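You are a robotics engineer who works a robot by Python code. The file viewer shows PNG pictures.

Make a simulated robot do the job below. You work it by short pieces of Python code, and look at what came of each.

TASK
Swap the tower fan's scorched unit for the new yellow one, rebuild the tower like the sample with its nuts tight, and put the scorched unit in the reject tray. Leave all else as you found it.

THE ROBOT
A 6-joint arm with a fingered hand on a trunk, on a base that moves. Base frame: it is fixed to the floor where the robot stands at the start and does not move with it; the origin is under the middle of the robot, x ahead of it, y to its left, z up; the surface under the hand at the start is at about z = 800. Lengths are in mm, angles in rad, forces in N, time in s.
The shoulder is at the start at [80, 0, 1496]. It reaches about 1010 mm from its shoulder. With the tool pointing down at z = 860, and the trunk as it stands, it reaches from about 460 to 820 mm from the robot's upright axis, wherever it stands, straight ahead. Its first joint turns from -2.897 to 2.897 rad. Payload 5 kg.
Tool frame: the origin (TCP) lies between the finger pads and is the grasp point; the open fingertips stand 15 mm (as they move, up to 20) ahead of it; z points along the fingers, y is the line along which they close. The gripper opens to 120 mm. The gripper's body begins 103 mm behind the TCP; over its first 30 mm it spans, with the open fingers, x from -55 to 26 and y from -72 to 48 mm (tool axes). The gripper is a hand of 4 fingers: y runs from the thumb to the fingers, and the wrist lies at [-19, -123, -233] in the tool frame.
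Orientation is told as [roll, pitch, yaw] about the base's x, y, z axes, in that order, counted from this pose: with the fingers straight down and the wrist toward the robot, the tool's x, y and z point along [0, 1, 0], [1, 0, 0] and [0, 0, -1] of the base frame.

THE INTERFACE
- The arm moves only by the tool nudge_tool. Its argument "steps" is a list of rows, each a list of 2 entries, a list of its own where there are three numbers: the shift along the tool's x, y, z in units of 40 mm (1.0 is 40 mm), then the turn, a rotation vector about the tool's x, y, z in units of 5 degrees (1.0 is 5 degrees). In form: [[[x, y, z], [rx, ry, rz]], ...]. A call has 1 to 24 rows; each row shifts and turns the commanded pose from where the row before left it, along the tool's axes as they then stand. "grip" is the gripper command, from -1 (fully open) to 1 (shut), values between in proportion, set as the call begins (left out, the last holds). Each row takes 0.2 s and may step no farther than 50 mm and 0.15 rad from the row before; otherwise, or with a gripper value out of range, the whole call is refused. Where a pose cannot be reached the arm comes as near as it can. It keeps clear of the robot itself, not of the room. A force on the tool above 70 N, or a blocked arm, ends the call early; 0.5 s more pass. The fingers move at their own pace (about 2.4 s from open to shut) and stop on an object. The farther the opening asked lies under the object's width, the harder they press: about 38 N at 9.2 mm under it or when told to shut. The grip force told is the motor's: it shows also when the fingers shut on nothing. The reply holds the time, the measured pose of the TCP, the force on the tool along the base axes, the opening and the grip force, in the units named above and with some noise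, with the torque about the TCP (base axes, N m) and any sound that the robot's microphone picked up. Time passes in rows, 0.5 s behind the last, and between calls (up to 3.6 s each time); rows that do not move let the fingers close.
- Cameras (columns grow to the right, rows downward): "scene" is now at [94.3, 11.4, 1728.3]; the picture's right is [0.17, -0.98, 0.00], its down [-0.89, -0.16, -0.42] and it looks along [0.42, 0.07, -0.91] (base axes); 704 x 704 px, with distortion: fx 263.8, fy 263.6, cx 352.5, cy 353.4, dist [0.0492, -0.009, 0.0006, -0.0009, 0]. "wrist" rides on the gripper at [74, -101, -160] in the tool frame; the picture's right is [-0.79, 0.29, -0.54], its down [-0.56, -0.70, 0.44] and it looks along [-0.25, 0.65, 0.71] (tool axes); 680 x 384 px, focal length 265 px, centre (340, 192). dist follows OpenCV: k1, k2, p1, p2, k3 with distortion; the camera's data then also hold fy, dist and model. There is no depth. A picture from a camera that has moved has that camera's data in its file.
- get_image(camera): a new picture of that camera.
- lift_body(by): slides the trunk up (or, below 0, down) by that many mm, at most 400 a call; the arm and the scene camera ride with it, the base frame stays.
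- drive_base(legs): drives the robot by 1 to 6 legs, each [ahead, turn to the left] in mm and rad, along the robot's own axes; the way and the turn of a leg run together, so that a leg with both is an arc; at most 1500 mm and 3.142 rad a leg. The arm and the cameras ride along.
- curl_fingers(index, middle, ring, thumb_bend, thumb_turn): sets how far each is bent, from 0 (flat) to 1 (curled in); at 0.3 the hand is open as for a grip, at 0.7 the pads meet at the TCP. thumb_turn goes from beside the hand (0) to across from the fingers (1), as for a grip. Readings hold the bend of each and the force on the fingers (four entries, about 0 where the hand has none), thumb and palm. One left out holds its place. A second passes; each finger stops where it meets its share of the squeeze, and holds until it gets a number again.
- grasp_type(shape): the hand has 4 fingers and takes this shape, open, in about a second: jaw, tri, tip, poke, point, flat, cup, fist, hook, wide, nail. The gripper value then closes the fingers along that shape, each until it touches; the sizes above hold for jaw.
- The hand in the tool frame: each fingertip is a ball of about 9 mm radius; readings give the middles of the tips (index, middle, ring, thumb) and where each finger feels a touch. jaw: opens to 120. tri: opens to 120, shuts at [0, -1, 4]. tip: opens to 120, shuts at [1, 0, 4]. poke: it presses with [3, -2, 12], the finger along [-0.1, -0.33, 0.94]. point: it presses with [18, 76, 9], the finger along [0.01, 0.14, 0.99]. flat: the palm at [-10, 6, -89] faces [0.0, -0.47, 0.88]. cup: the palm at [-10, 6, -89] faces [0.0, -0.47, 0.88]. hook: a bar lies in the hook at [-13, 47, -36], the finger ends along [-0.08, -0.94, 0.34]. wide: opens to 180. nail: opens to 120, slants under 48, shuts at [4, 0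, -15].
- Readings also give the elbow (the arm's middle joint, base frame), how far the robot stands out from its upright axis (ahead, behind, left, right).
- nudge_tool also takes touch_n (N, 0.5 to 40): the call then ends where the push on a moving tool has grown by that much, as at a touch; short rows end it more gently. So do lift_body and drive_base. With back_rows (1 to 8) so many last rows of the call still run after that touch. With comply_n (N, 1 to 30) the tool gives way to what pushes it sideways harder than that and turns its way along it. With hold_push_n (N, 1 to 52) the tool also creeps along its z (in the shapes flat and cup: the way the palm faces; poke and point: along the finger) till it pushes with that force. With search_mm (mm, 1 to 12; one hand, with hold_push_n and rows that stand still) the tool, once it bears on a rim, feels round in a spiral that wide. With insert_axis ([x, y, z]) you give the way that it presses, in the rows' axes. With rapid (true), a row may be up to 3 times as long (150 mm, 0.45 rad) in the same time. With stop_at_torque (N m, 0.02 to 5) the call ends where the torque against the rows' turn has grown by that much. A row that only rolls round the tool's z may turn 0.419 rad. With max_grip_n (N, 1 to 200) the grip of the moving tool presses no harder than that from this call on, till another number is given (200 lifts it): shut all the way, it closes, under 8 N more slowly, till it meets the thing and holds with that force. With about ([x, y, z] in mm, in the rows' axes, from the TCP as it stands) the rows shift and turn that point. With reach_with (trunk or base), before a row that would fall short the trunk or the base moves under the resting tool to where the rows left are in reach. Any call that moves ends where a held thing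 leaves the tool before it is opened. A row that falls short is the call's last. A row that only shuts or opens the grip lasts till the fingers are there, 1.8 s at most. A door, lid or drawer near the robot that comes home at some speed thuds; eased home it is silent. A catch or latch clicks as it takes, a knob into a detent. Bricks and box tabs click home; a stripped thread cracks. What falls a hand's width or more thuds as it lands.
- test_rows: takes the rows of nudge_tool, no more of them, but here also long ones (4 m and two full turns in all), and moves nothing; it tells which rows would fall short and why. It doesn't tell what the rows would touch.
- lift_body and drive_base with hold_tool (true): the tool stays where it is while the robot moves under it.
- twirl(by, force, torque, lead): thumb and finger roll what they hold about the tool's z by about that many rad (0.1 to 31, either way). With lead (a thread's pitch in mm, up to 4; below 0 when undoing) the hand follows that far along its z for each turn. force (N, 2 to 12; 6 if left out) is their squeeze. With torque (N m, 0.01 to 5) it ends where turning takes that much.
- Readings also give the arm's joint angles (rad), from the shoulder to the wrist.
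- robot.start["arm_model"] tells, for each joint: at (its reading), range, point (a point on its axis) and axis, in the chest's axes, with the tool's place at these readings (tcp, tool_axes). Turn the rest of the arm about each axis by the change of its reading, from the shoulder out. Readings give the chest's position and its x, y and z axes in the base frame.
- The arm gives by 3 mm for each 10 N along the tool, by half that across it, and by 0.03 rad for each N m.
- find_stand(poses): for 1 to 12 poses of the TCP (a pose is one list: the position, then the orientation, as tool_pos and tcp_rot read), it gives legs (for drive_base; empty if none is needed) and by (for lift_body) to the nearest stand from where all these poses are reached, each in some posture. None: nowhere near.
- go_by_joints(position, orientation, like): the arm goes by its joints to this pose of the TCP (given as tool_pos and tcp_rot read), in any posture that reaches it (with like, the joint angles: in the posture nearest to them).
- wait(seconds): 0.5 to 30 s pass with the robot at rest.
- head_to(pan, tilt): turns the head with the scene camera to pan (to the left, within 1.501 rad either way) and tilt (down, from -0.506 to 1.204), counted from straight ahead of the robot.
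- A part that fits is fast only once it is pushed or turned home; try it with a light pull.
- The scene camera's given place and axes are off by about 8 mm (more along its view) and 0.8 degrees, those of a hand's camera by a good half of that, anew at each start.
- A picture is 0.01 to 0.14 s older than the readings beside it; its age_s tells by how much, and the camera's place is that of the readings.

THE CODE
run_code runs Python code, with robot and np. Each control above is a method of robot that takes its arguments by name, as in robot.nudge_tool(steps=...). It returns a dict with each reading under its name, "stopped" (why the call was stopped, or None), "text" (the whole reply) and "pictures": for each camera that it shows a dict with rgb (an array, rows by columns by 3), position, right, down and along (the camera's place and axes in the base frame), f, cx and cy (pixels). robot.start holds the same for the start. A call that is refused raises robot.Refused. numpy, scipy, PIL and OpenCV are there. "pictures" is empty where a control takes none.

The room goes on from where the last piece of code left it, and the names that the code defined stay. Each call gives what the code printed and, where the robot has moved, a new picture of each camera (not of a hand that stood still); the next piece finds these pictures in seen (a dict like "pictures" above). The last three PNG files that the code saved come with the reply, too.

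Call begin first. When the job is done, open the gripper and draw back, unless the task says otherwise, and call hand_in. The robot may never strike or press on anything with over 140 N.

Request:
begin()

```text
The code runs in /workdir/runs/start0.
time_s: 0.0
tool_pos: [682.4, 212.5, 1213.5]
tcp_rot: [0.0, 0.0, 0.0]
ft_force: [0.0, -0.1, -0.9]
wrist_torque: [-0.03, 0.0, -0.01]
width: 119.7
finger_force: 0.2
shape: jaw
bend: [0.3, 0.3, 0.3, 0.3, 0.97]
finger forces: [0.0, 0.0, 0.0, 0.0, 0.0, 0.0]
fingertips: [[8.3, 68.5, 4.2], [-14.0, 68.8, 4.8], [-35.7, 69.1, -0.6], [0.5, -68.9, 1.4]]
joint angles: [-0.382, 0.663, 0.0, 1.833, -0.237, -1.878, 0.237]
elbow: [341.9, 105.1, 1197.2]
trunk travel left (down, up): [-775.0, 65.0]
robot x, y, heading: [-0.8, 3.0, -0.001]
stands out: [774.0, 296.0, 338.0, 338.0]
chest position: [0.8, -0.3, 1496.3]
chest axes: [[1.0, 0.0, -0.0001], [0.0, 1.0, -0.0001], [0.0001, 0.0001, 1.0]]
head pan, tilt: [0.175, 1.134]
at 0 s; pictures: scene, wrist
```

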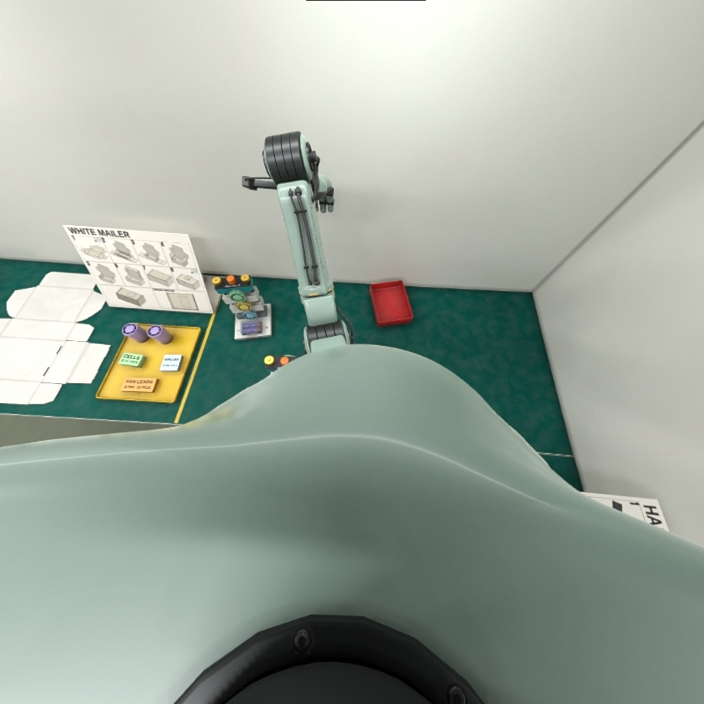

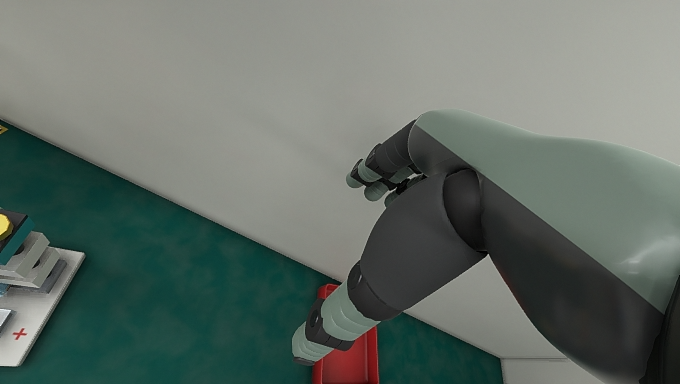

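```python
import numpy as np, cv2
from PIL import Image
for k,v in robot.start.items():
    if k not in('pictures','text'): print(k, v)
for c,p in robot.start['pictures'].items():
    print(c,{k:(v if k!='rgb' else v.shape) for k,v in p.items()})
im=robot.start['pictures']['scene']['rgb']
Image.fromarray(im[230:450,150:450]).resize((1200,880),Image.BICUBIC).save('a.png')
print([m for m in dir(robot) if not m.startswith('_')])
```

```text
stopped None
time_s 0.0
tool_pos [682.4, 212.5, 1213.5]
tcp_rot [0.0, 0.0, 0.0]
ft_force [0.0, -0.1, -0.9]
wrist_torque [-0.03, 0.0, -0.01]
width 119.7
finger_force 0.2
shape jaw
bend [0.3, 0.3, 0.3, 0.3, 0.97]
finger forces [0.0, 0.0, 0.0, 0.0, 0.0, 0.0]
fingertips [[8.3, 68.5, 4.2], [-14.0, 68.8, 4.8], [-35.7, 69.1, -0.6], [0.5, -68.9, 1.4]]
joint angles [-0.382, 0.663, 0.0, 1.833, -0.237, -1.878, 0.237]
elbow [341.9, 105.1, 1197.2]
trunk travel left (down, up) [-775.0, 65.0]
robot x, y, heading [-0.8, 3.0, -0.001]
stands out [774.0, 296.0, 338.0, 338.0]
chest position [0.8, -0.3, 1496.3]
chest axes [[1.0, 0.0, -0.0001], [0.0, 1.0, -0.0001], [0.0001, 0.0001, 1.0]]
head pan, tilt [0.175, 1.134]
arm_model {'at': [-0.38275, 0.6634, 0.0, 1.83225, -0.23771, -1.87728, 0.23806], 'range': [[-2.86234, 2.86234], [-1.15192, 2.16421], [0.0, 0.0], [0.03491, 2.56563], [-2.86234, 2.86234], [-2.00713, 2.00713], [-3.00197, 3.00197]], 'point': [[79.8, -0.1, 105.1], [79.8, -0.1, 0.1], [149.6, 28.0, -96.1], [340.7, 104.9, -296.8], [430.1, 140.9, -233.2], [559.2, 192.9, -48.6], [601.3, 192.9, -104.5]], 'axis': [[0.0001, 0.0001, -1.0], [0.3735, -0.9276, 0.0], [0.0, 0.0, 0.0], [0.3735, -0.9276, 0.0], [0.5583, 0.2247, 0.7986], [0.1886, -0.9718, 0.1416], [0.6019, 0.0004, -0.7986]], 'slides': [False, False, False, False, False, False, False], 'tcp': [682.1, 212.4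, -281.6], 'tool_axes': [[-0.0002, 1.0, 0.0003], [1.0, 0.0002, 0.0001], [0.0001, 0.0003, -1.0]]}
scene {'position': array([  94.3,   11.4, 1728.3]), 'right': array([ 1.729e-01, -9.849e-01,  1.000e-04]), 'down': array([-0.8927, -0.1567, -0.4224]), 'along': array([ 0.4161,  0.073 , -0.9064]), 'f': 263.8, 'cx': 352.5, 'cy': 353.4, 'fy': 263.6, 'dist': array([ 0.0492, -0.009 ,  0.0006, -0.0009,  0.    ]), 'model': 'radial', 'age_s': 0.044, 'rgb': (704, 704, 3)}
wrist {'position': array([ 580.2,  285.9, 1373.7]), 'right': array([ 0.2891, -0.7887,  0.5424]), 'down': array([-0.6996, -0.5609, -0.4426]), 'along': array([ 0.6534, -0.2515, -0.714 ]), 'f': 264.6, 'cx': 340.0, 'cy': 192.0, 'age_s': 0.041, 'rgb': (384, 680, 3)}
['Refused', 'start']
at 0 s; pictures: a.png
```

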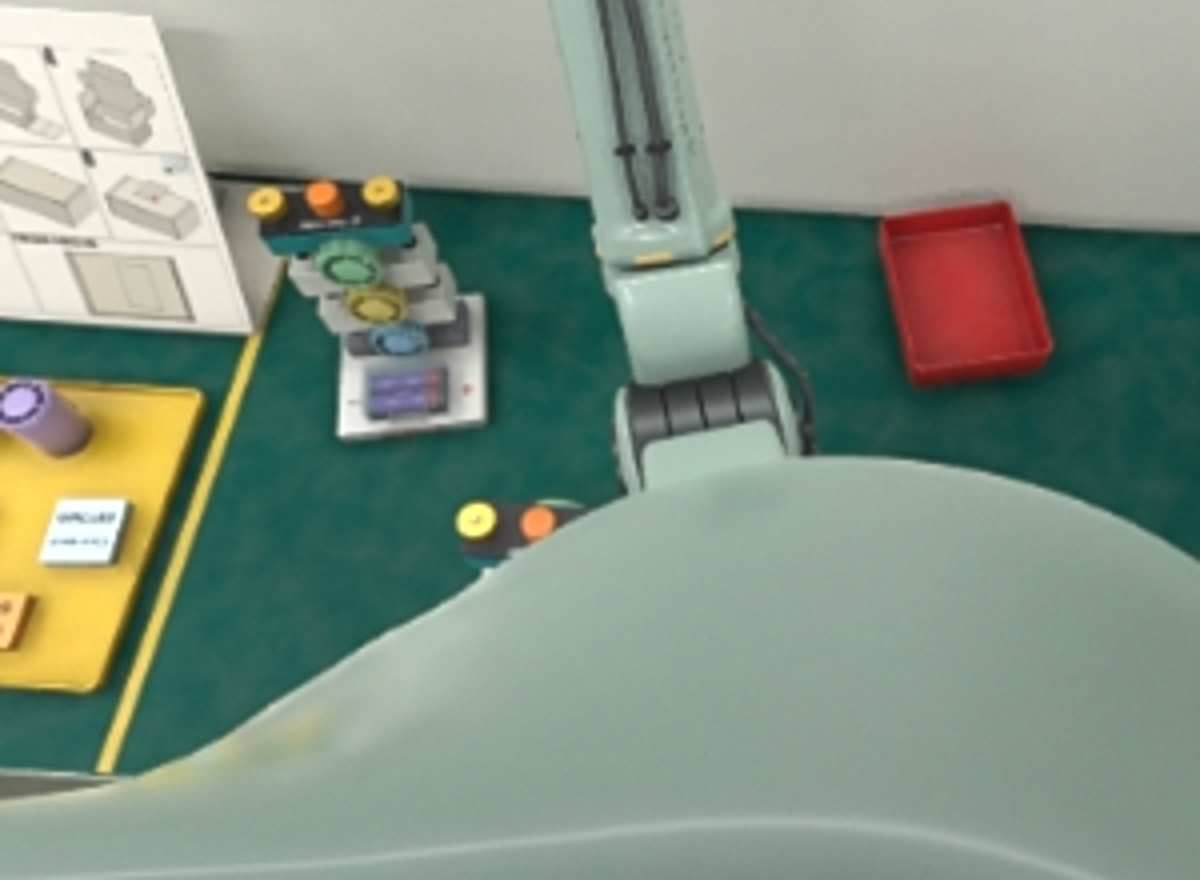

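```python
from scipy.spatial.transform import Rotation as Rot
import time, pickle
R0=np.array([[0,1,0],[1,0,0],[0,0,-1.]]).T
def rpy2R(r): return Rot.from_euler('xyz',r).as_matrix()@R0
def R2rpy(R): return Rot.from_matrix(R@R0.T).as_euler('xyz')
S={'last':robot.start}
def upd(r):
    S['last']=r; return r
def pose():
    r=S['last']; return np.array(r['tool_pos'],float), rpy2R(r['tcp_rot'])
def brief(r=None):
    r=r or S['last']
    print('t',r['time_s'],'pos',r['tool_pos'],'rot',r['tcp_rot'],'F',r['ft_force'],'T',r['wrist_torque'],'w',r['width'],'ff',r['finger_force'],'stop',r['stopped'], {k:v for k,v in r.items() if 'sound' in k or 'heard' in k})
def ray(p,u,v):
    if 'dist' in p and p['dist'] is not None and np.any(p['dist']):
        K=np.array([[p['f'],0,p['cx']],[0,p.get('fy',p['f']),p['cy']],[0,0,1]])
        x,y=cv2.undistortPoints(np.array([[[u,v]]],float),K,np.array(p['dist'],float))[0,0]
    else:
        x=(u-p['cx'])/p['f']; y=(v-p['cy'])/p.get('fy',p['f'])
    d=x*np.array(p['right'])+y*np.array(p['down'])+np.array(p['along'])
    return np.array(p['position'],float), d/np.linalg.norm(d)
def onz(p,u,v,z):
    o,d=ray(p,u,v); return o+d*(z-o[2])/d[2]
def proj(p,X):
    X=np.atleast_2d(np.array(X,float))-p['position']
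    c=np.stack([X@p['right'],X@p['down'],X@p['along']],1)
    K=np.array([[p['f'],0,p['cx']],[0,p.get('fy',p['f']),p['cy']],[0,0,1]])
    d=np.array(p.get('dist',np.zeros(5)),float)
    return cv2.projectPoints(c,np.zeros(3),np.zeros(3),K,d)[0][:,0]
def tri(obs):
    A=np.zeros((3,3));b=np.zeros(3)
    for p,u,v in obs:
        o,d=ray(p,u,v);M=np.eye(3)-np.outer(d,d);A+=M;b+=M@o
    X=np.linalg.solve(A,b)
    return X,[np.round(proj(p,X)[0]-[u,v],1).tolist() for p,u,v in obs]
def crop(p,box,name,s=4,grid=True):
    im=p['rgb'] if isinstance(p,dict) else p
    x0,y0,x1,y1=[int(b) for b in box]
    x0=max(x0,0);y0=max(y0,0);x1=min(x1,im.shape[1]);y1=min(y1,im.shape[0])
    c=cv2.resize(np.ascontiguousarray(im[y0:y1,x0:x1]),None,fx=s,fy=s,interpolation=cv2.INTER_CUBIC)
    if grid:
        st=20 if s>=4 else 50
        if s>=8: st=10
        for x in range((x0//st+1)*st,x1,st):
            X=int((x-x0+.5)*s); cv2.line(c,(X,0),(X,8),(255,255,0),1); cv2.putText(c,str(x),(X-12,20),0,.4,(255,255,0),1)
        for y in range((y0//st+1)*st,y1,st):
            Y=int((y-y0+.5)*s); cv2.line(c,(0,Y),(8,Y),(255,255,0),1); cv2.putText(c,str(y),(10,Y+4),0,.4,(255,255,0),1)
    Image.fromarray(c).save(name); return c
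p=robot.start['pictures']['scene']
for n,(u,v,z) in dict(tray=(392,305,800),samp=(253,322,810),wall=(360,283,800),edge=(177,423,800),corner=(533,292,800),nut=(269,360,950)).items():
    print(n,onz(p,u,v,z).round())
r=robot.get_image(camera='wrist'); print(r.keys())
```

```text
tray [772. -40. 800.]
samp [584. 505. 810.]
wall [865. 113. 800.]
edge [162. 626. 800.]
corner [ 938. -621.  800.]
nut [382. 333. 950.]
dict_keys(['stopped', 'text', 'taken', 'pictures'])
at 0 s; pictures: none, as the robot has not moved
```

```python
ims=[]
for pan,tilt in [(1.0,0.9),(-1.0,0.9)]:
    upd(robot.head_to(pan=pan,tilt=tilt))
    p=robot.get_image(camera='scene')['pictures']['scene']; ims.append(p)
Image.fromarray(np.hstack([p['rgb'] for p in ims])).save('a.png')
upd(robot.head_to(pan=0.5,tilt=1.0))
print(S['last']['text'])
```

```text
time_s: 5.9
tool_pos: [682.3, 212.5, 1213.5]
tcp_rot: [0.0, 0.0, 0.0]
ft_force: [-0.3, -0.2, 0.2]
wrist_torque: [-0.01, 0.02, -0.04]
width: 119.7
finger_force: 0.0
shape: jaw
bend: [0.3, 0.3, 0.3, 0.3, 0.97]
finger forces: [0.0, 0.0, 0.1, 0.0, 0.0, 0.1]
fingertips: [[8.3, 68.5, 4.2], [-14.0, 68.8, 4.8], [-35.7, 69.1, -0.6], [0.5, -68.9, 1.4]]
joint angles: [-0.382, 0.663, 0.0, 1.833, -0.237, -1.878, 0.237]
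elbow: [341.9, 105.1, 1197.2]
trunk travel left (down, up): [-775.0, 65.0]
robot x, y, heading: [-0.8, 3.0, -0.001]
stands out: [774.0, 296.0, 338.0, 338.0]
chest position: [0.7, -0.3, 1496.3]
chest axes: [[1.0, 0.0, -0.0001], [0.0, 1.0, -0.0001], [0.0001, 0.0001, 1.0]]
head pan, tilt: [0.499, 1.002]
at 6 s; pictures: scene, wrist, a.png
```

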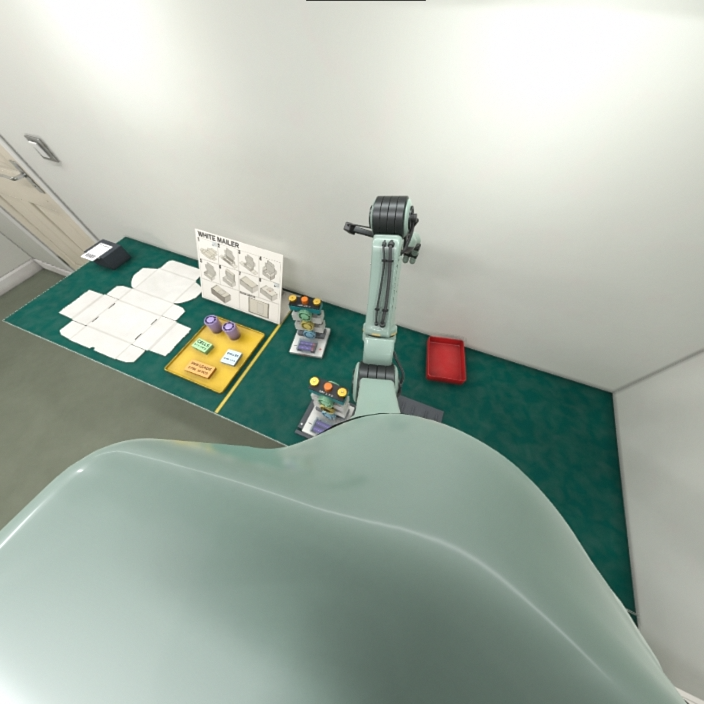

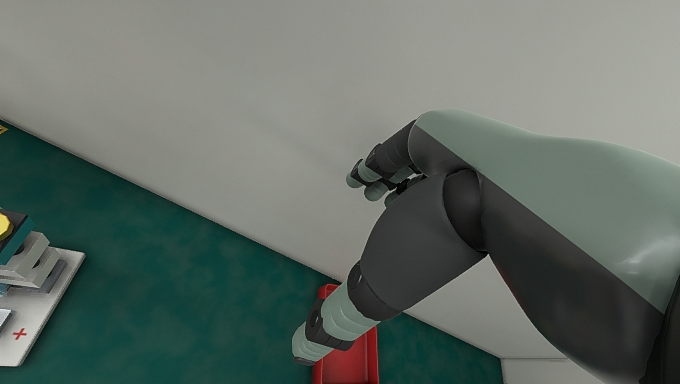

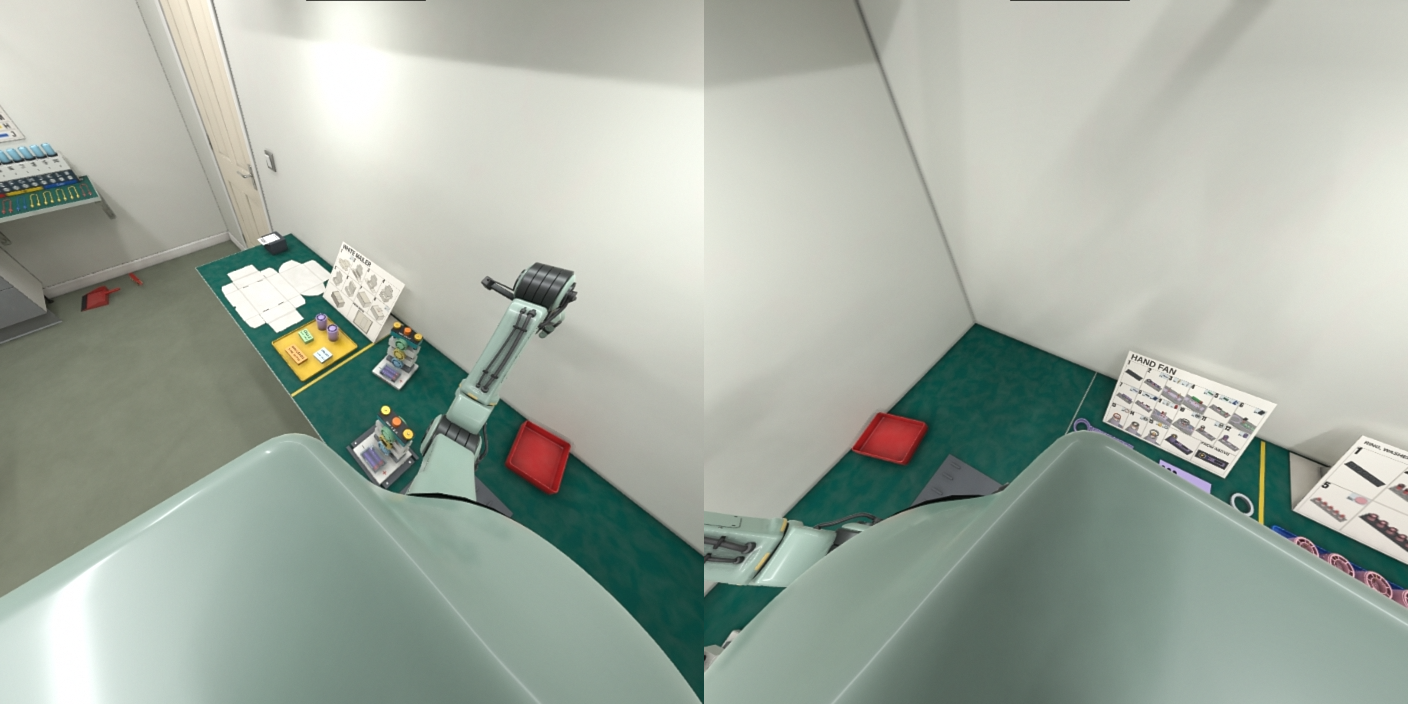

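```python
for p in ims+[seen['scene']]: print(p['position'],p['along'])
ims=[]
for pan,tilt in [(0.3,0.5),(0.0,0.75)]:
    upd(robot.head_to(pan=pan,tilt=tilt))
    p=robot.get_image(camera='scene')['pictures']['scene']; ims.append(p);print(p['position'],p['along'])
Image.fromarray(np.hstack([p['rgb'] for p in ims])).save('a.png')
crop(seen['scene'],(260,270,480,450),'b.png',5)
```

```text
[  74.6   69.1 1745.6] [ 0.3362  0.522  -0.7839]
[  74.5  -68.8 1745.6] [ 0.3358 -0.5225 -0.7837]
[  96.2   36.2 1737.7] [ 0.4732  0.258  -0.8423]
[ 125.9   29.9 1782.7] [ 0.8386  0.2598 -0.4788]
[1.2080e+02 4.0000e-01 1.7587e+03] [ 0.732   0.0012 -0.6813]
at 8 s; pictures: scene, wrist, a.png, b.png
```

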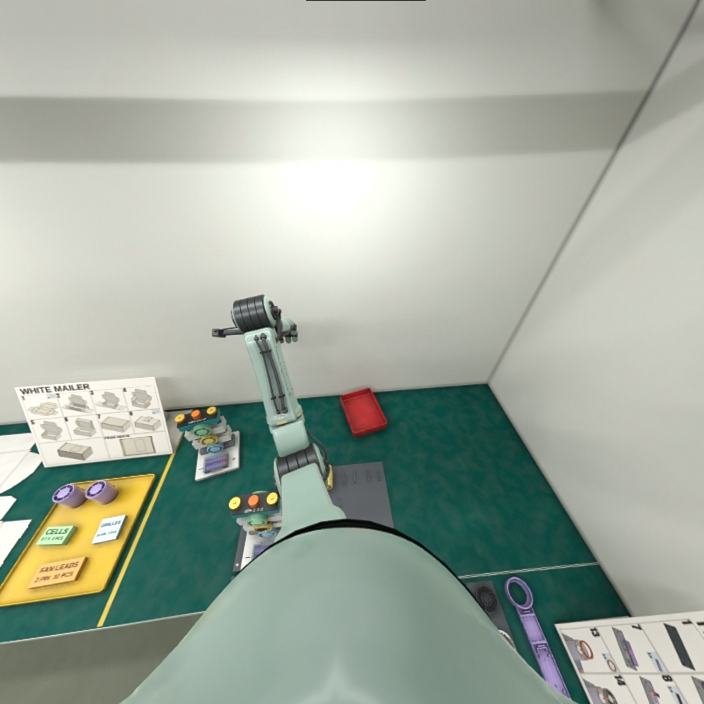

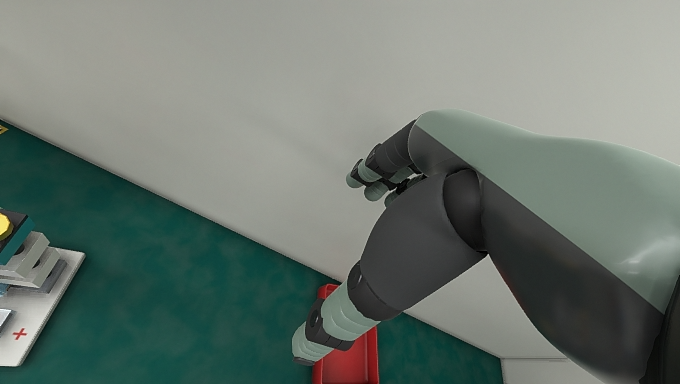

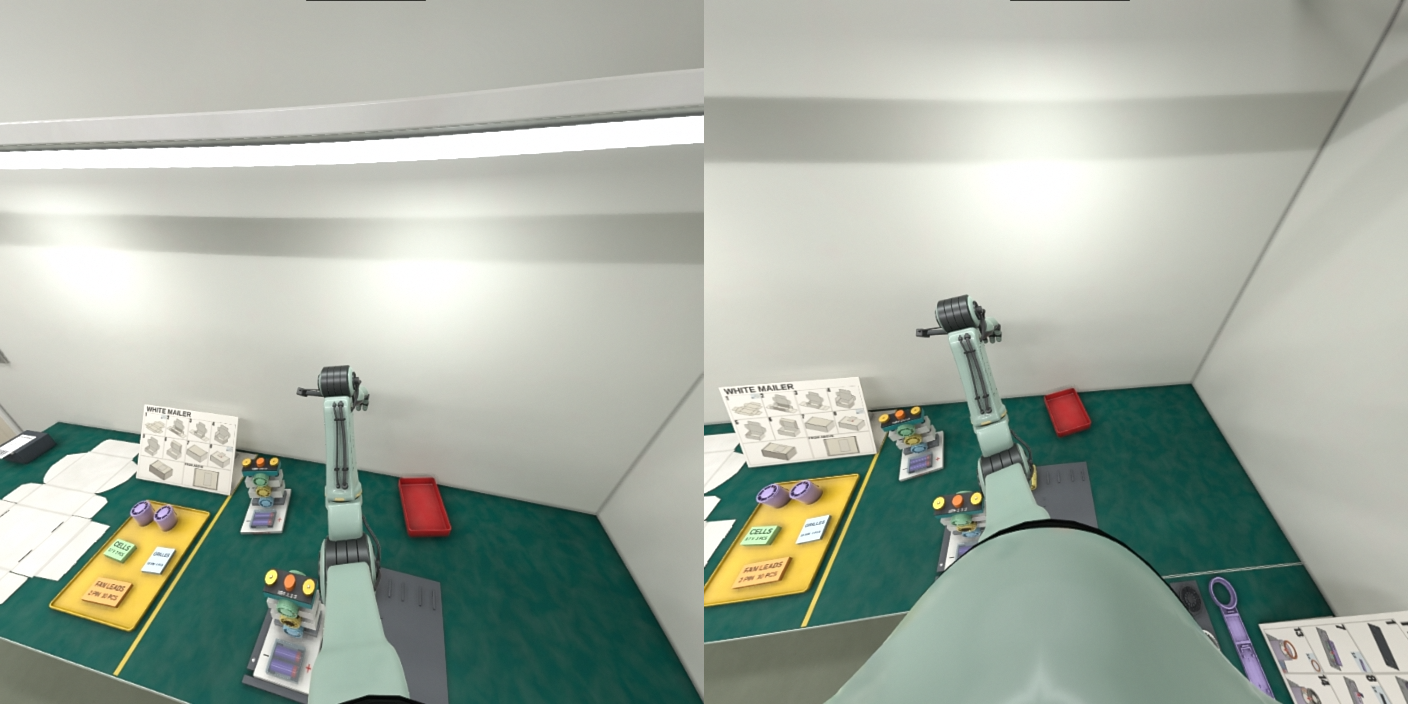

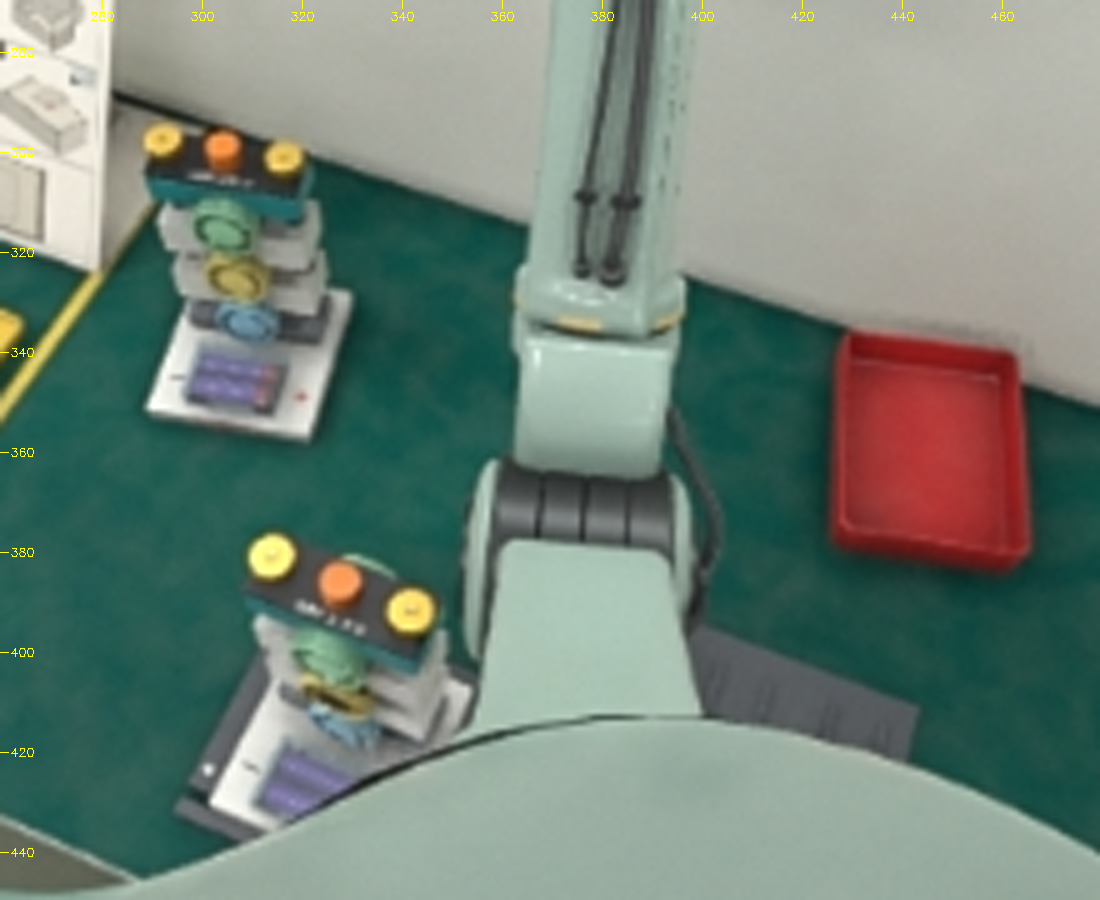

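```python
def rows_to(p0,Ra,p1,Rb,step=30.,ang=0.1,n=None):
    p0=np.array(p0,float);p1=np.array(p1,float)
    rv=Rot.from_matrix(Ra.T@Rb).as_rotvec()
    if n is None: n=max(1,int(np.ceil(max(np.linalg.norm(p1-p0)/step,np.linalg.norm(rv)/ang))))
    rows=[];R=Ra.copy();dR=Rot.from_rotvec(rv/n).as_matrix()
    for i in range(n):
        rows.append([(R.T@(p1-p0)/n/40).tolist(),(np.degrees(rv/n)/5).tolist()]);R=R@dR
    return rows
Z=[[0,0,0],[0,0,0]]
def toR(o):
    o=np.array(o,float); return o if o.shape==(3,3) else rpy2R(o)
def mv(p1=None,o=None,step=30.,ang=0.1,d=None,v=True,**kw):
    p0,Ra=pose()
    if d is not None: p1=p0+np.array(d,float)
    if p1 is None: p1=p0
    Rb=Ra if o is None else toR(o)
    rows=rows_to(p0,Ra,p1,Rb,step,ang)
    for i in range(0,len(rows),24):
        r=upd(robot.nudge_tool(steps=rows[i:i+24],**kw))
        if r['stopped']: break
    if v: brief(r)
    return r
def test(p1,o=None):
    p0,Ra=pose(); Rb=Ra if o is None else toR(o)
    rows=rows_to(p0,Ra,p1,Rb,n=8)
    print(robot.test_rows(steps=rows)['text'])
def pic(c='wrist'): return robot.get_image(camera=c)['pictures'][c]
test([560,-330,1213],[0,0,-0.7])
r=mv([560,-330,1213],[0,0,-0.7]); print(r['text'])
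upd(robot.head_to(pan=0.3,tilt=0.56))
p=pic('scene'); P1=p
crop(p,(200,400,500,704),'a.png',4)
```

```text
would fall short: row 4, 5, 6 (row 4: joint 5 at its end (1 is at the shoulder); short by 58.0 mm and 0.087 rad; another posture of the arm reaches the last pose; with reach_with the robot looks for a place from which the rows are in reach)
fingertips at the last pose, as now bent (base frame): [[617.0, -368.0, 1209.0], [604.0, -385.0, 1208.0], [590.0, -402.0, 1213.0], [507.0, -286.0, 1211.0]]
t 10.6 pos [639.2, 9.9, 1214.3] rot [-0.002, -0.003, -0.253] F [-0.4, -0.3, 0.2] T [-0.01, -0.01, -0.02] w 119.9 ff 0.0 stop None {}
time_s: 10.6
tool_pos: [639.2, 9.9, 1214.3]
tcp_rot: [-0.002, -0.003, -0.253]
ft_force: [-0.4, -0.3, 0.2]
wrist_torque: [-0.01, -0.01, -0.02]
width: 119.9
finger_force: 0.0
shape: jaw
bend: [0.3, 0.3, 0.3, 0.3, 0.97]
finger forces: [0.0, 0.0, 0.0, 0.0, 0.1, 0.1]
fingertips: [[8.3, 68.5, 4.2], [-14.0, 68.8, 4.8], [-35.7, 69.1, -0.6], [0.5, -68.9, 1.4]]
joint angles: [-0.056, 0.536, 0.0, 2.114, -0.208, -2.014, 0.159]
elbow: [320.7, 12.2, 1163.5]
out of reach, approached as far as the arm can: row 8 (row 8: joint 5 at its end (1 is at the shoulder); short by 29.0 mm and 0.035 rad)
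joints allow a turn about the tool's z of: [0.0, -0.698]
trunk travel left (down, up): [-775.0, 65.0]
robot x, y, heading: [-0.8, 3.0, -0.001]
stands out: [728.0, 296.0, 338.0, 338.0]
chest position: [0.6, -0.4, 1496.3]
chest axes: [[1.0, 0.0, 0.0], [0.0, 1.0, 0.0], [0.0, 0.0, 1.0]]
head pan, tilt: [0.002, 0.749]
at 12 s; pictures: scene, wrist, a.png
```

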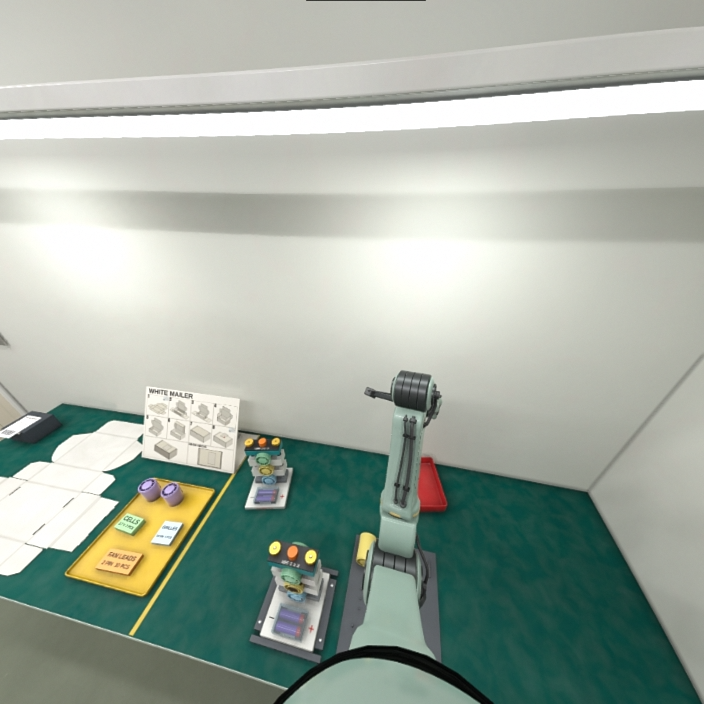

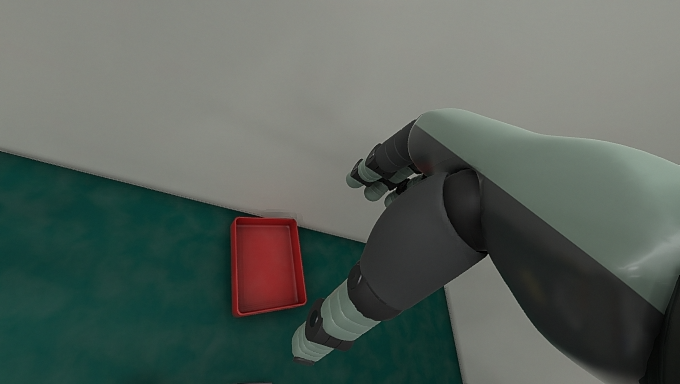

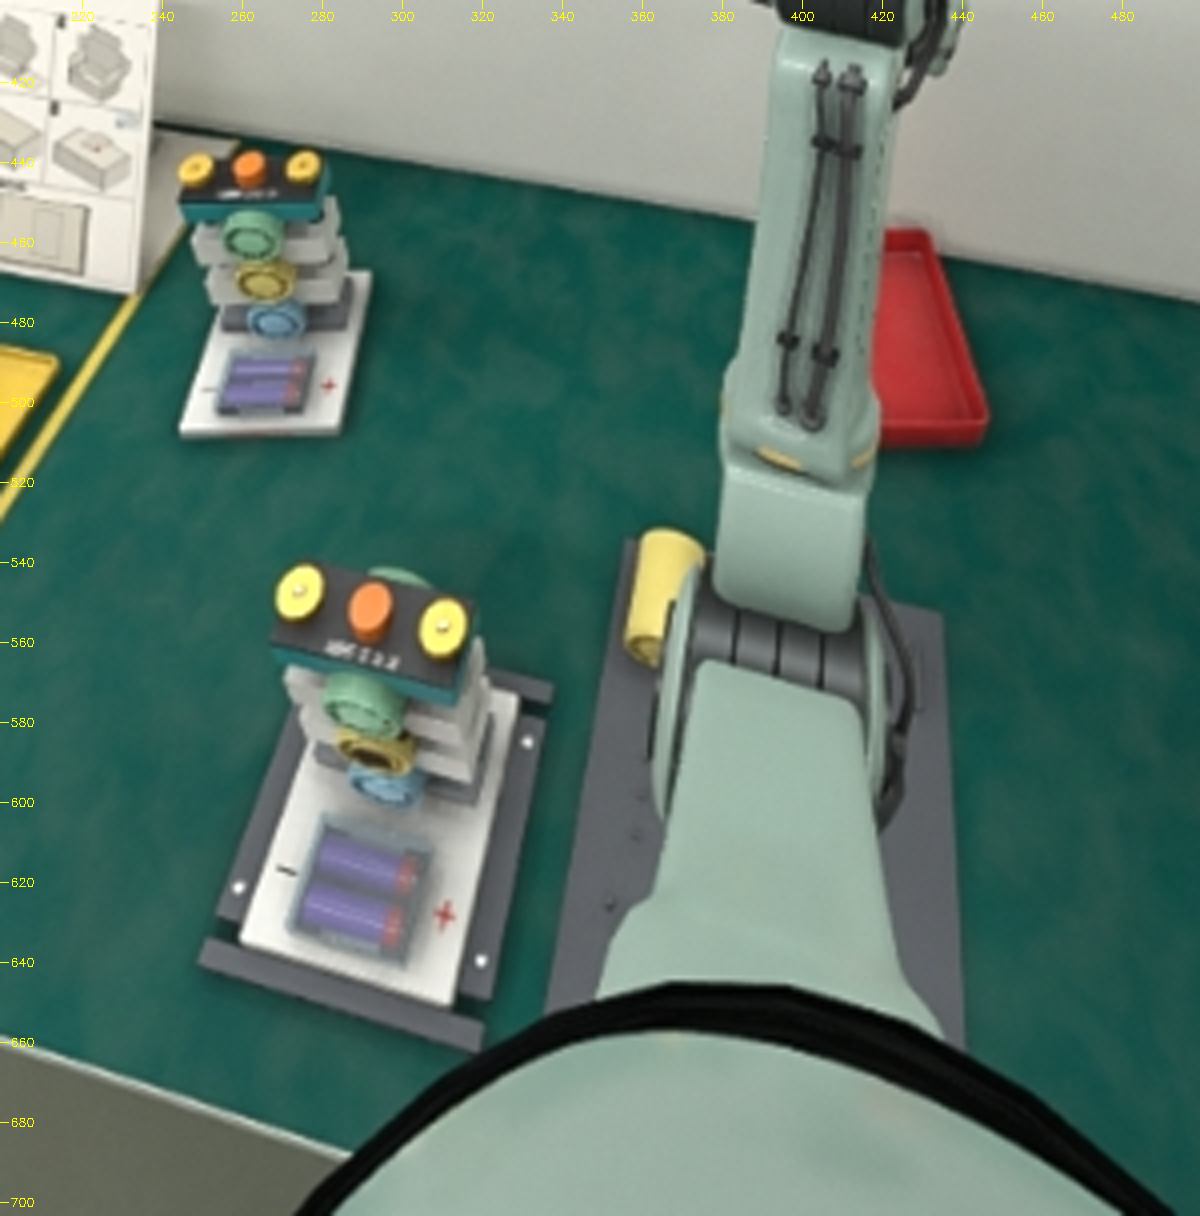

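```python
AM=robot.start['arm_model']
qa=np.array(AM['at']);RNG=np.array(AM['range']);PT=np.array(AM['point']);AX=np.array(AM['axis'])
TCP0=np.array(AM['tcp']);TA=np.array(AM['tool_axes']).T
u_,s_,vt_=np.linalg.svd(TA);TA=u_@vt_
JI=[0,1,3,4,5,6]
def fkc(q):
    R=np.eye(3);t=np.zeros(3);pts=[];axs=[]
    for i in JI:
        a=AX[i]/np.linalg.norm(AX[i])
        pts.append(R@PT[i]+t);axs.append(R@a)
        Ri=Rot.from_rotvec(a*(q[i]-qa[i])).as_matrix()
        ti=PT[i]-Ri@PT[i]
        t=R@ti+t;R=R@Ri
    return R@TCP0+t,R@TA,np.array(pts),np.array(axs)
def chest():
    r=S['last'];return np.array(r['chest position'],float),np.array(r['chest axes'],float).T
def fk(q,ch=None):
    c,C=ch or chest();p,R,pts,axs=fkc(q);return C@p+c,C@R,pts@C.T+c
def ik(p,o,q0=None,ch=None,it=60):
    c,C=ch or chest();pt=C.T@(np.array(p,float)-c);Rt=C.T@toR(o)
    q=np.array(S['last']['joint angles'] if q0 is None else q0,float)
    for k in range(it):
        pp,R,pts,axs=fkc(q)
        e=np.r_[pt-pp,300*Rot.from_matrix(Rt@R.T).as_rotvec()]
        if np.linalg.norm(e)<0.05:break
        J=np.vstack([np.cross(axs,pp-pts).T,300*axs.T])
        dq=np.linalg.solve(J.T@J+25*np.eye(6),J.T@e)
        dq*=min(1,0.3/np.abs(dq).max())
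        q[JI]+=dq;q=np.clip(q,RNG[:,0],RNG[:,1])
    return q,np.linalg.norm(e)
q=S['last']['joint angles'];print(fk(q)[0],R2rpy(fk(q)[1]),fk(q)[2].round())
for r_ in (400,450,500,600,700,800):
    for z in (820,900,1000,1100,1200):
        q,e=ik([r_,0,z],[0,0,0]);print(r_,z,round(e,1),q.round(2),fk(q)[2][2].round())
```

```text
[ 640.71522743   10.6719738  1214.59444525] [-0.0023505  -0.00382186 -0.25567348] [[ 8.100e+01 -1.000e+00  1.601e+03]
 [ 8.000e+01 -1.000e+00  1.496e+03]
 [ 3.210e+02  1.300e+01  1.166e+03]
 [ 4.070e+02  1.800e+01  1.244e+03]
 [ 5.160e+02  2.400e+01  1.447e+03]
 [ 5.570e+02  1.300e+01  1.391e+03]]
400 820 0.0 [ 0.1  -0.44  0.    1.95  0.07 -0.87 -0.12] [ -58.   13. 1112.]
400 900 0.0 [ 0.1  -0.45  0.    2.2   0.06 -1.1  -0.11] [ -63.   13. 1114.]
400 1000 0.0 [ 0.1  -0.39  0.    2.46  0.06 -1.42 -0.08] [ -39.   11. 1105.]
400 1100 54.3 [ 0.1  -0.21  0.    2.57  0.06 -1.83 -0.06] [  35.    4. 1090.]
400 1200 93.9 [ 0.1   0.12  0.    2.57  0.07 -2.01 -0.03] [ 168.   -9. 1097.]
450 820 0.0 [ 0.08 -0.32  0.    1.87  0.06 -0.91 -0.1 ] [ -11.    6. 1098.]
450 900 0.0 [ 0.08 -0.32  0.    2.11  0.05 -1.14 -0.08] [ -12.    6. 1098.]
450 1000 0.0 [ 0.08 -0.25  0.    2.36  0.05 -1.46 -0.07] [  16.    4. 1093.]
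450 1100 0.0 [ 0.08 -0.07  0.    2.56  0.05 -1.84 -0.05] [ 8.900e+01 -1.000e+00  1.088e+03]
450 1200 82.6 [ 0.08  0.24  0.    2.57  0.06 -2.01 -0.02] [ 213.  -11. 1110.]
500 820 0.0 [ 0.06 -0.2   0.    1.78  0.05 -0.93 -0.08] [  38.    2. 1090.]
500 900 0.0 [ 0.06 -0.2   0.    2.01  0.04 -1.17 -0.07] [  38.    2. 1090.]
500 1000 0.0 [ 0.06 -0.13  0.    2.25  0.04 -1.48 -0.05] [  68.    0. 1088.]
500 1100 0.0 [ 0.06  0.04  0.    2.43  0.04 -1.82 -0.04] [ 136.   -4. 1091.]
500 1200 84.4 [ 0.06  0.32  0.    2.55  0.05 -2.01 -0.02] [ 243.  -11. 1121.]
600 820 0.0 [ 0.05  0.05  0.    1.53  0.04 -0.93 -0.06] [ 137.   -3. 1091.]
600 900 0.0 [ 0.05  0.05  0.    1.76  0.03 -1.16 -0.05] [ 138.   -3. 1091.]
600 1000 0.0 [ 0.05  0.11  0.    1.99  0.03 -1.45 -0.04] [ 164.   -5. 1096.]
600 1100 0.0 [ 0.05  0.25  0.    2.14  0.03 -1.75 -0.03] [ 217.   -7. 1111.]
600 1200 10.9 [ 0.05  0.45  0.    2.23  0.03 -2.01 -0.02] [ 291.  -11. 1146.]
700 820 0.0 [ 0.04  0.31  0.    1.17  0.03 -0.84 -0.05] [ 242.   -7. 1121.]
700 900 0.0 [ 0.04  0.29  0.    1.43  0.03 -1.08 -0.04] [ 236.   -7. 1118.]
700 1000 0.0 [ 0.04  0.34  0.    1.66  0.02 -1.36 -0.04] [ 253.   -7. 1125.]
700 1100 0.0 [ 0.04  0.45  0.    1.82  0.02 -1.62 -0.03] [ 291.   -9. 1146.]
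700 1200 0.0 [ 0.04  0.6   0.    1.9   0.02 -1.86 -0.02] [ 343.  -11. 1183.]
800 820 0.0 [ 0.03  0.71  0.    0.49  0.04 -0.56 -0.06] [ 374.  -10. 1212.]
800 900 0.0 [ 0.03  0.59  0.    0.96  0.02 -0.9  -0.04] [ 338.   -9. 1179.]
800 1000 0.0 [ 0.03  0.59  0.    1.25  0.02 -1.19 -0.03] [ 339.   -9. 1180.]
800 1100 0.0 [ 0.03  0.67  0.    1.42  0.02 -1.44 -0.03] [ 362.  -10. 1200.]
800 1200 0.0 [ 0.03  0.79  0.    1.5   0.02 -1.65 -0.02] [ 397.  -11. 1237.]
at 12 s; pictures: none, as the robot has not moved
```

```python
mv([700,0,1150],[0,0,-0.25])
mv([640,-280,1150],[0,0,-0.5])
mv([560,-400,1150],[0,0,-0.7])
upd(robot.head_to(pan=0.25,tilt=0.56))
p=pic('scene'); P2=p
crop(p,(200,400,500,704),'a.png',4)
```

```text
t 12.9 pos [698.6, 2.3, 1147.9] rot [0.0, 0.0, -0.255] F [-0.2, -0.5, -0.9] T [0.02, -0.02, -0.01] w 120.0 ff 0.1 stop None {}
t 15.5 pos [640.7, -280.0, 1150.5] rot [0.005, 0.0, -0.496] F [1.2, -0.4, -0.3] T [0.01, 0.02, -0.03] w 120.0 ff 0.1 stop None {}
t 17.1 pos [559.6, -400.1, 1151.9] rot [0.005, -0.003, -0.7] F [0.2, -0.2, 0.8] T [0.01, 0.03, 0.03] w 120.0 ff 0.1 stop None {}
at 18 s; pictures: scene, wrist, a.png
```

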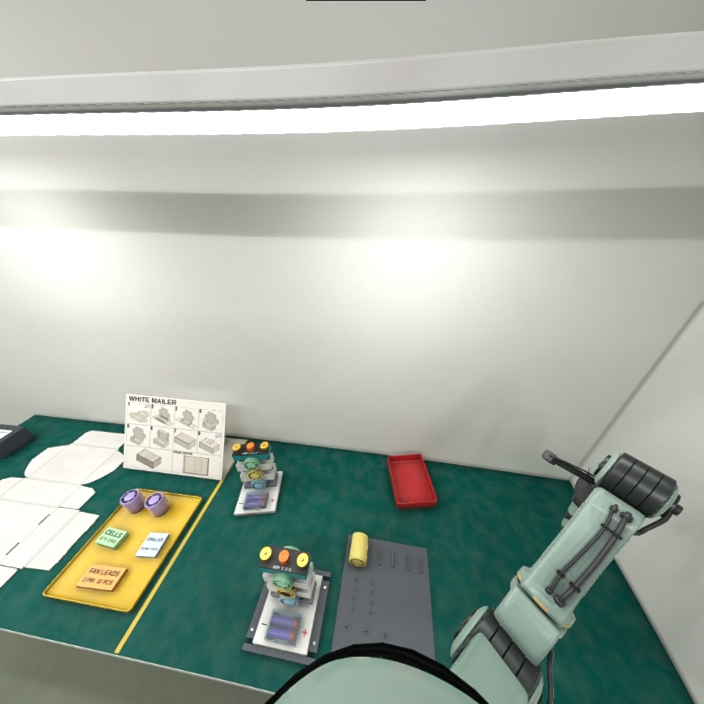

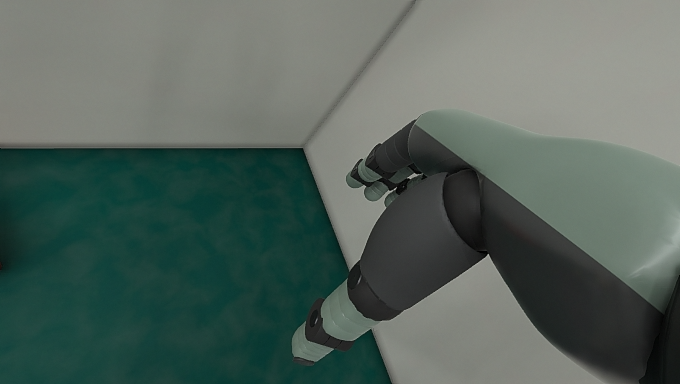

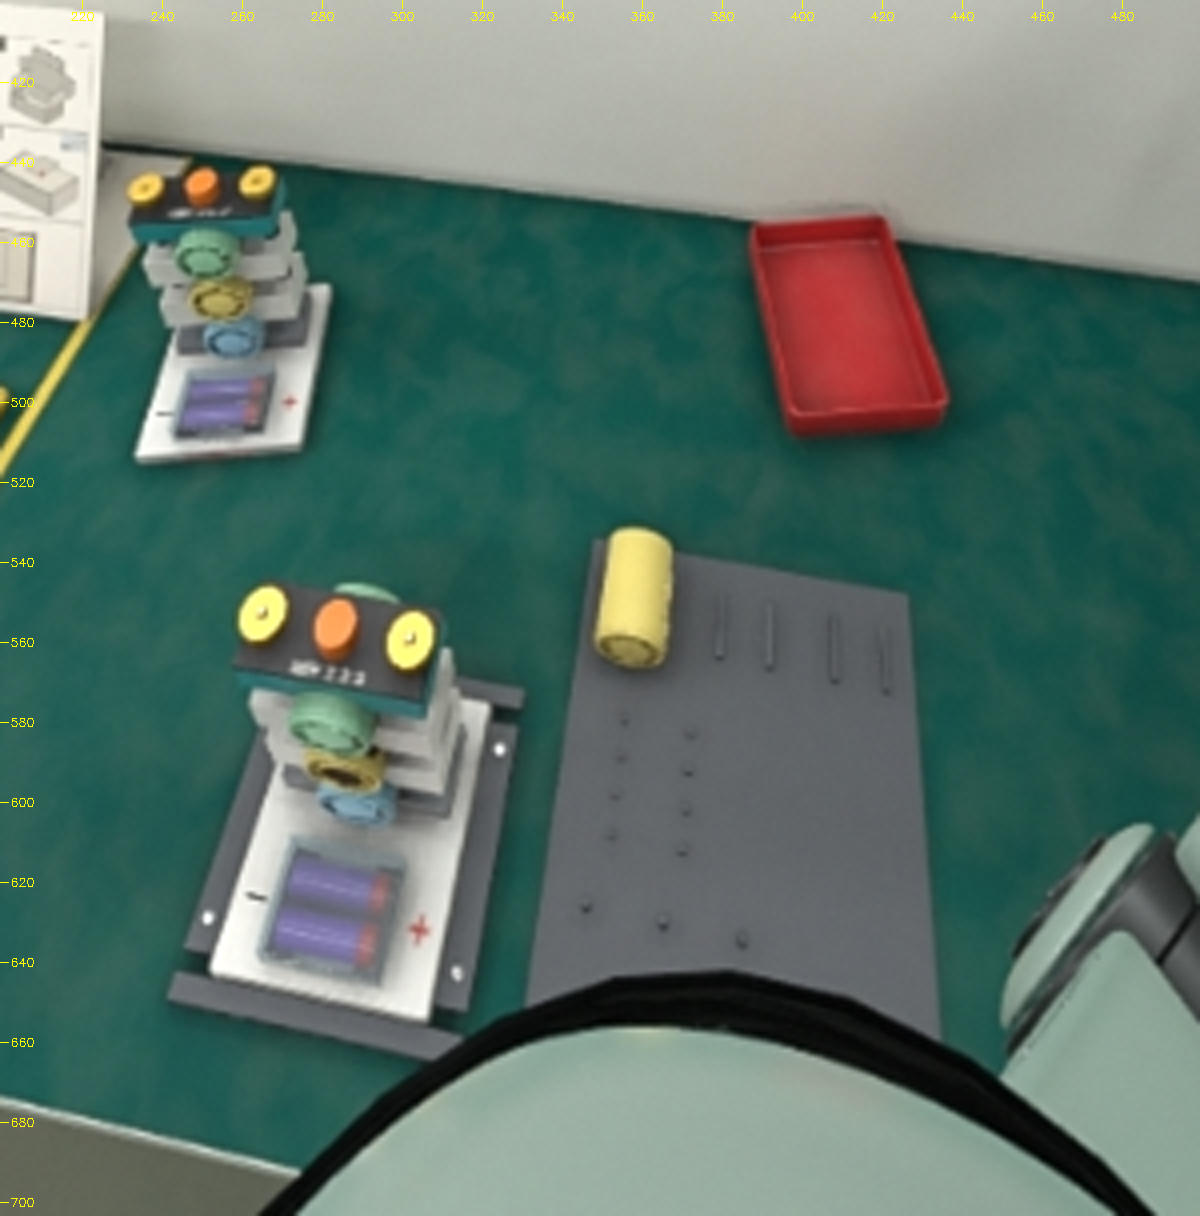

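```python
p=P2
def c4(x,y,x0=200,y0=400,s=4): return (x0+(x+.5)/s-.5,y0+(y+.5)/s-.5)
for n,(x,y,z) in dict(matTL=(594,540,802),matTR=(908,595,802),matL=(527,1000,802),matR=(940,1040,802),
   baseFL=(210,972,812),baseFR=(428,1018,812),baseBR=(490,703,812),newfront=(632,650,820),newback=(640,530,840),
   sFL=(136,456,812),sFR=(300,446,812),sBR=(331,286,812),edge1=(0,1100,800),edge2=(300,1170,800),wall1=(400,180,800),wall2=(1200,280,800),
   tr1=(752,228,825),tr2=(885,218,825),tr3=(946,400,825),tr4=(787,412,825),pin1=(587,908,803),pin2=(663,925,803),pin3=(742,940,803)).items():
    print(n,onz(p,*c4(x,y),z).round())
p0=pickle.loads(pickle.dumps(ims[1]))
for z in (930,950,970,990): print(z,onz(p,*c4(262,612),z).round(),onz(p,*c4(410,638),z).round(),onz(p,*c4(146,187),z).round(),onz(p,*c4(258,180),z).round())
```

```text
matTL [543. 146. 802.]
matTR [ 569. -104.  802.]
matL [295. 121. 802.]
matR [ 343. -124.  802.]
baseFL [258. 312. 812.]
baseFR [273. 175. 812.]
baseBR [421. 190. 812.]
newfront [473.  97. 820.]
newback [543. 107. 840.]
sFL [507. 545. 812.]
sFR [547. 412. 812.]
sBR [691. 458. 812.]
edge1 [187. 406. 800.]
edge2 [206. 224. 800.]
wall1 [834. 449. 800.]
wall2 [ 927. -386.  800.]
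tr1 [850.  59. 825.]
tr2 [898. -75. 825.]
tr3 [ 719. -133.  825.]
tr4 [672.   3. 825.]
pin1 [342.  95. 803.]
pin2 [346.  46. 803.]
pin3 [353.  -4. 803.]
930 [393. 336. 930.] [404. 233. 930.] [675. 625. 930.] [707. 526. 930.]
950 [387. 329. 950.] [397. 228. 950.] [662. 611. 950.] [694. 514. 950.]
970 [381. 322. 970.] [391. 223. 970.] [649. 597. 970.] [680. 502. 970.]
990 [375. 314. 990.] [384. 219. 990.] [636. 582. 990.] [666. 490. 990.]
at 18 s; pictures: none, as the robot has not moved
```

```python
ims=[]
for pan,tilt in [(1.5,0.56),(-1.5,0.56)]:
    upd(robot.head_to(pan=pan,tilt=tilt))
    ims.append(pic('scene'))
Image.fromarray(np.hstack([p['rgb'] for p in ims])).save('a.png')
upd(robot.head_to(pan=0.25,tilt=0.56));
```

```text
at 25 s; pictures: scene, wrist, a.png
```

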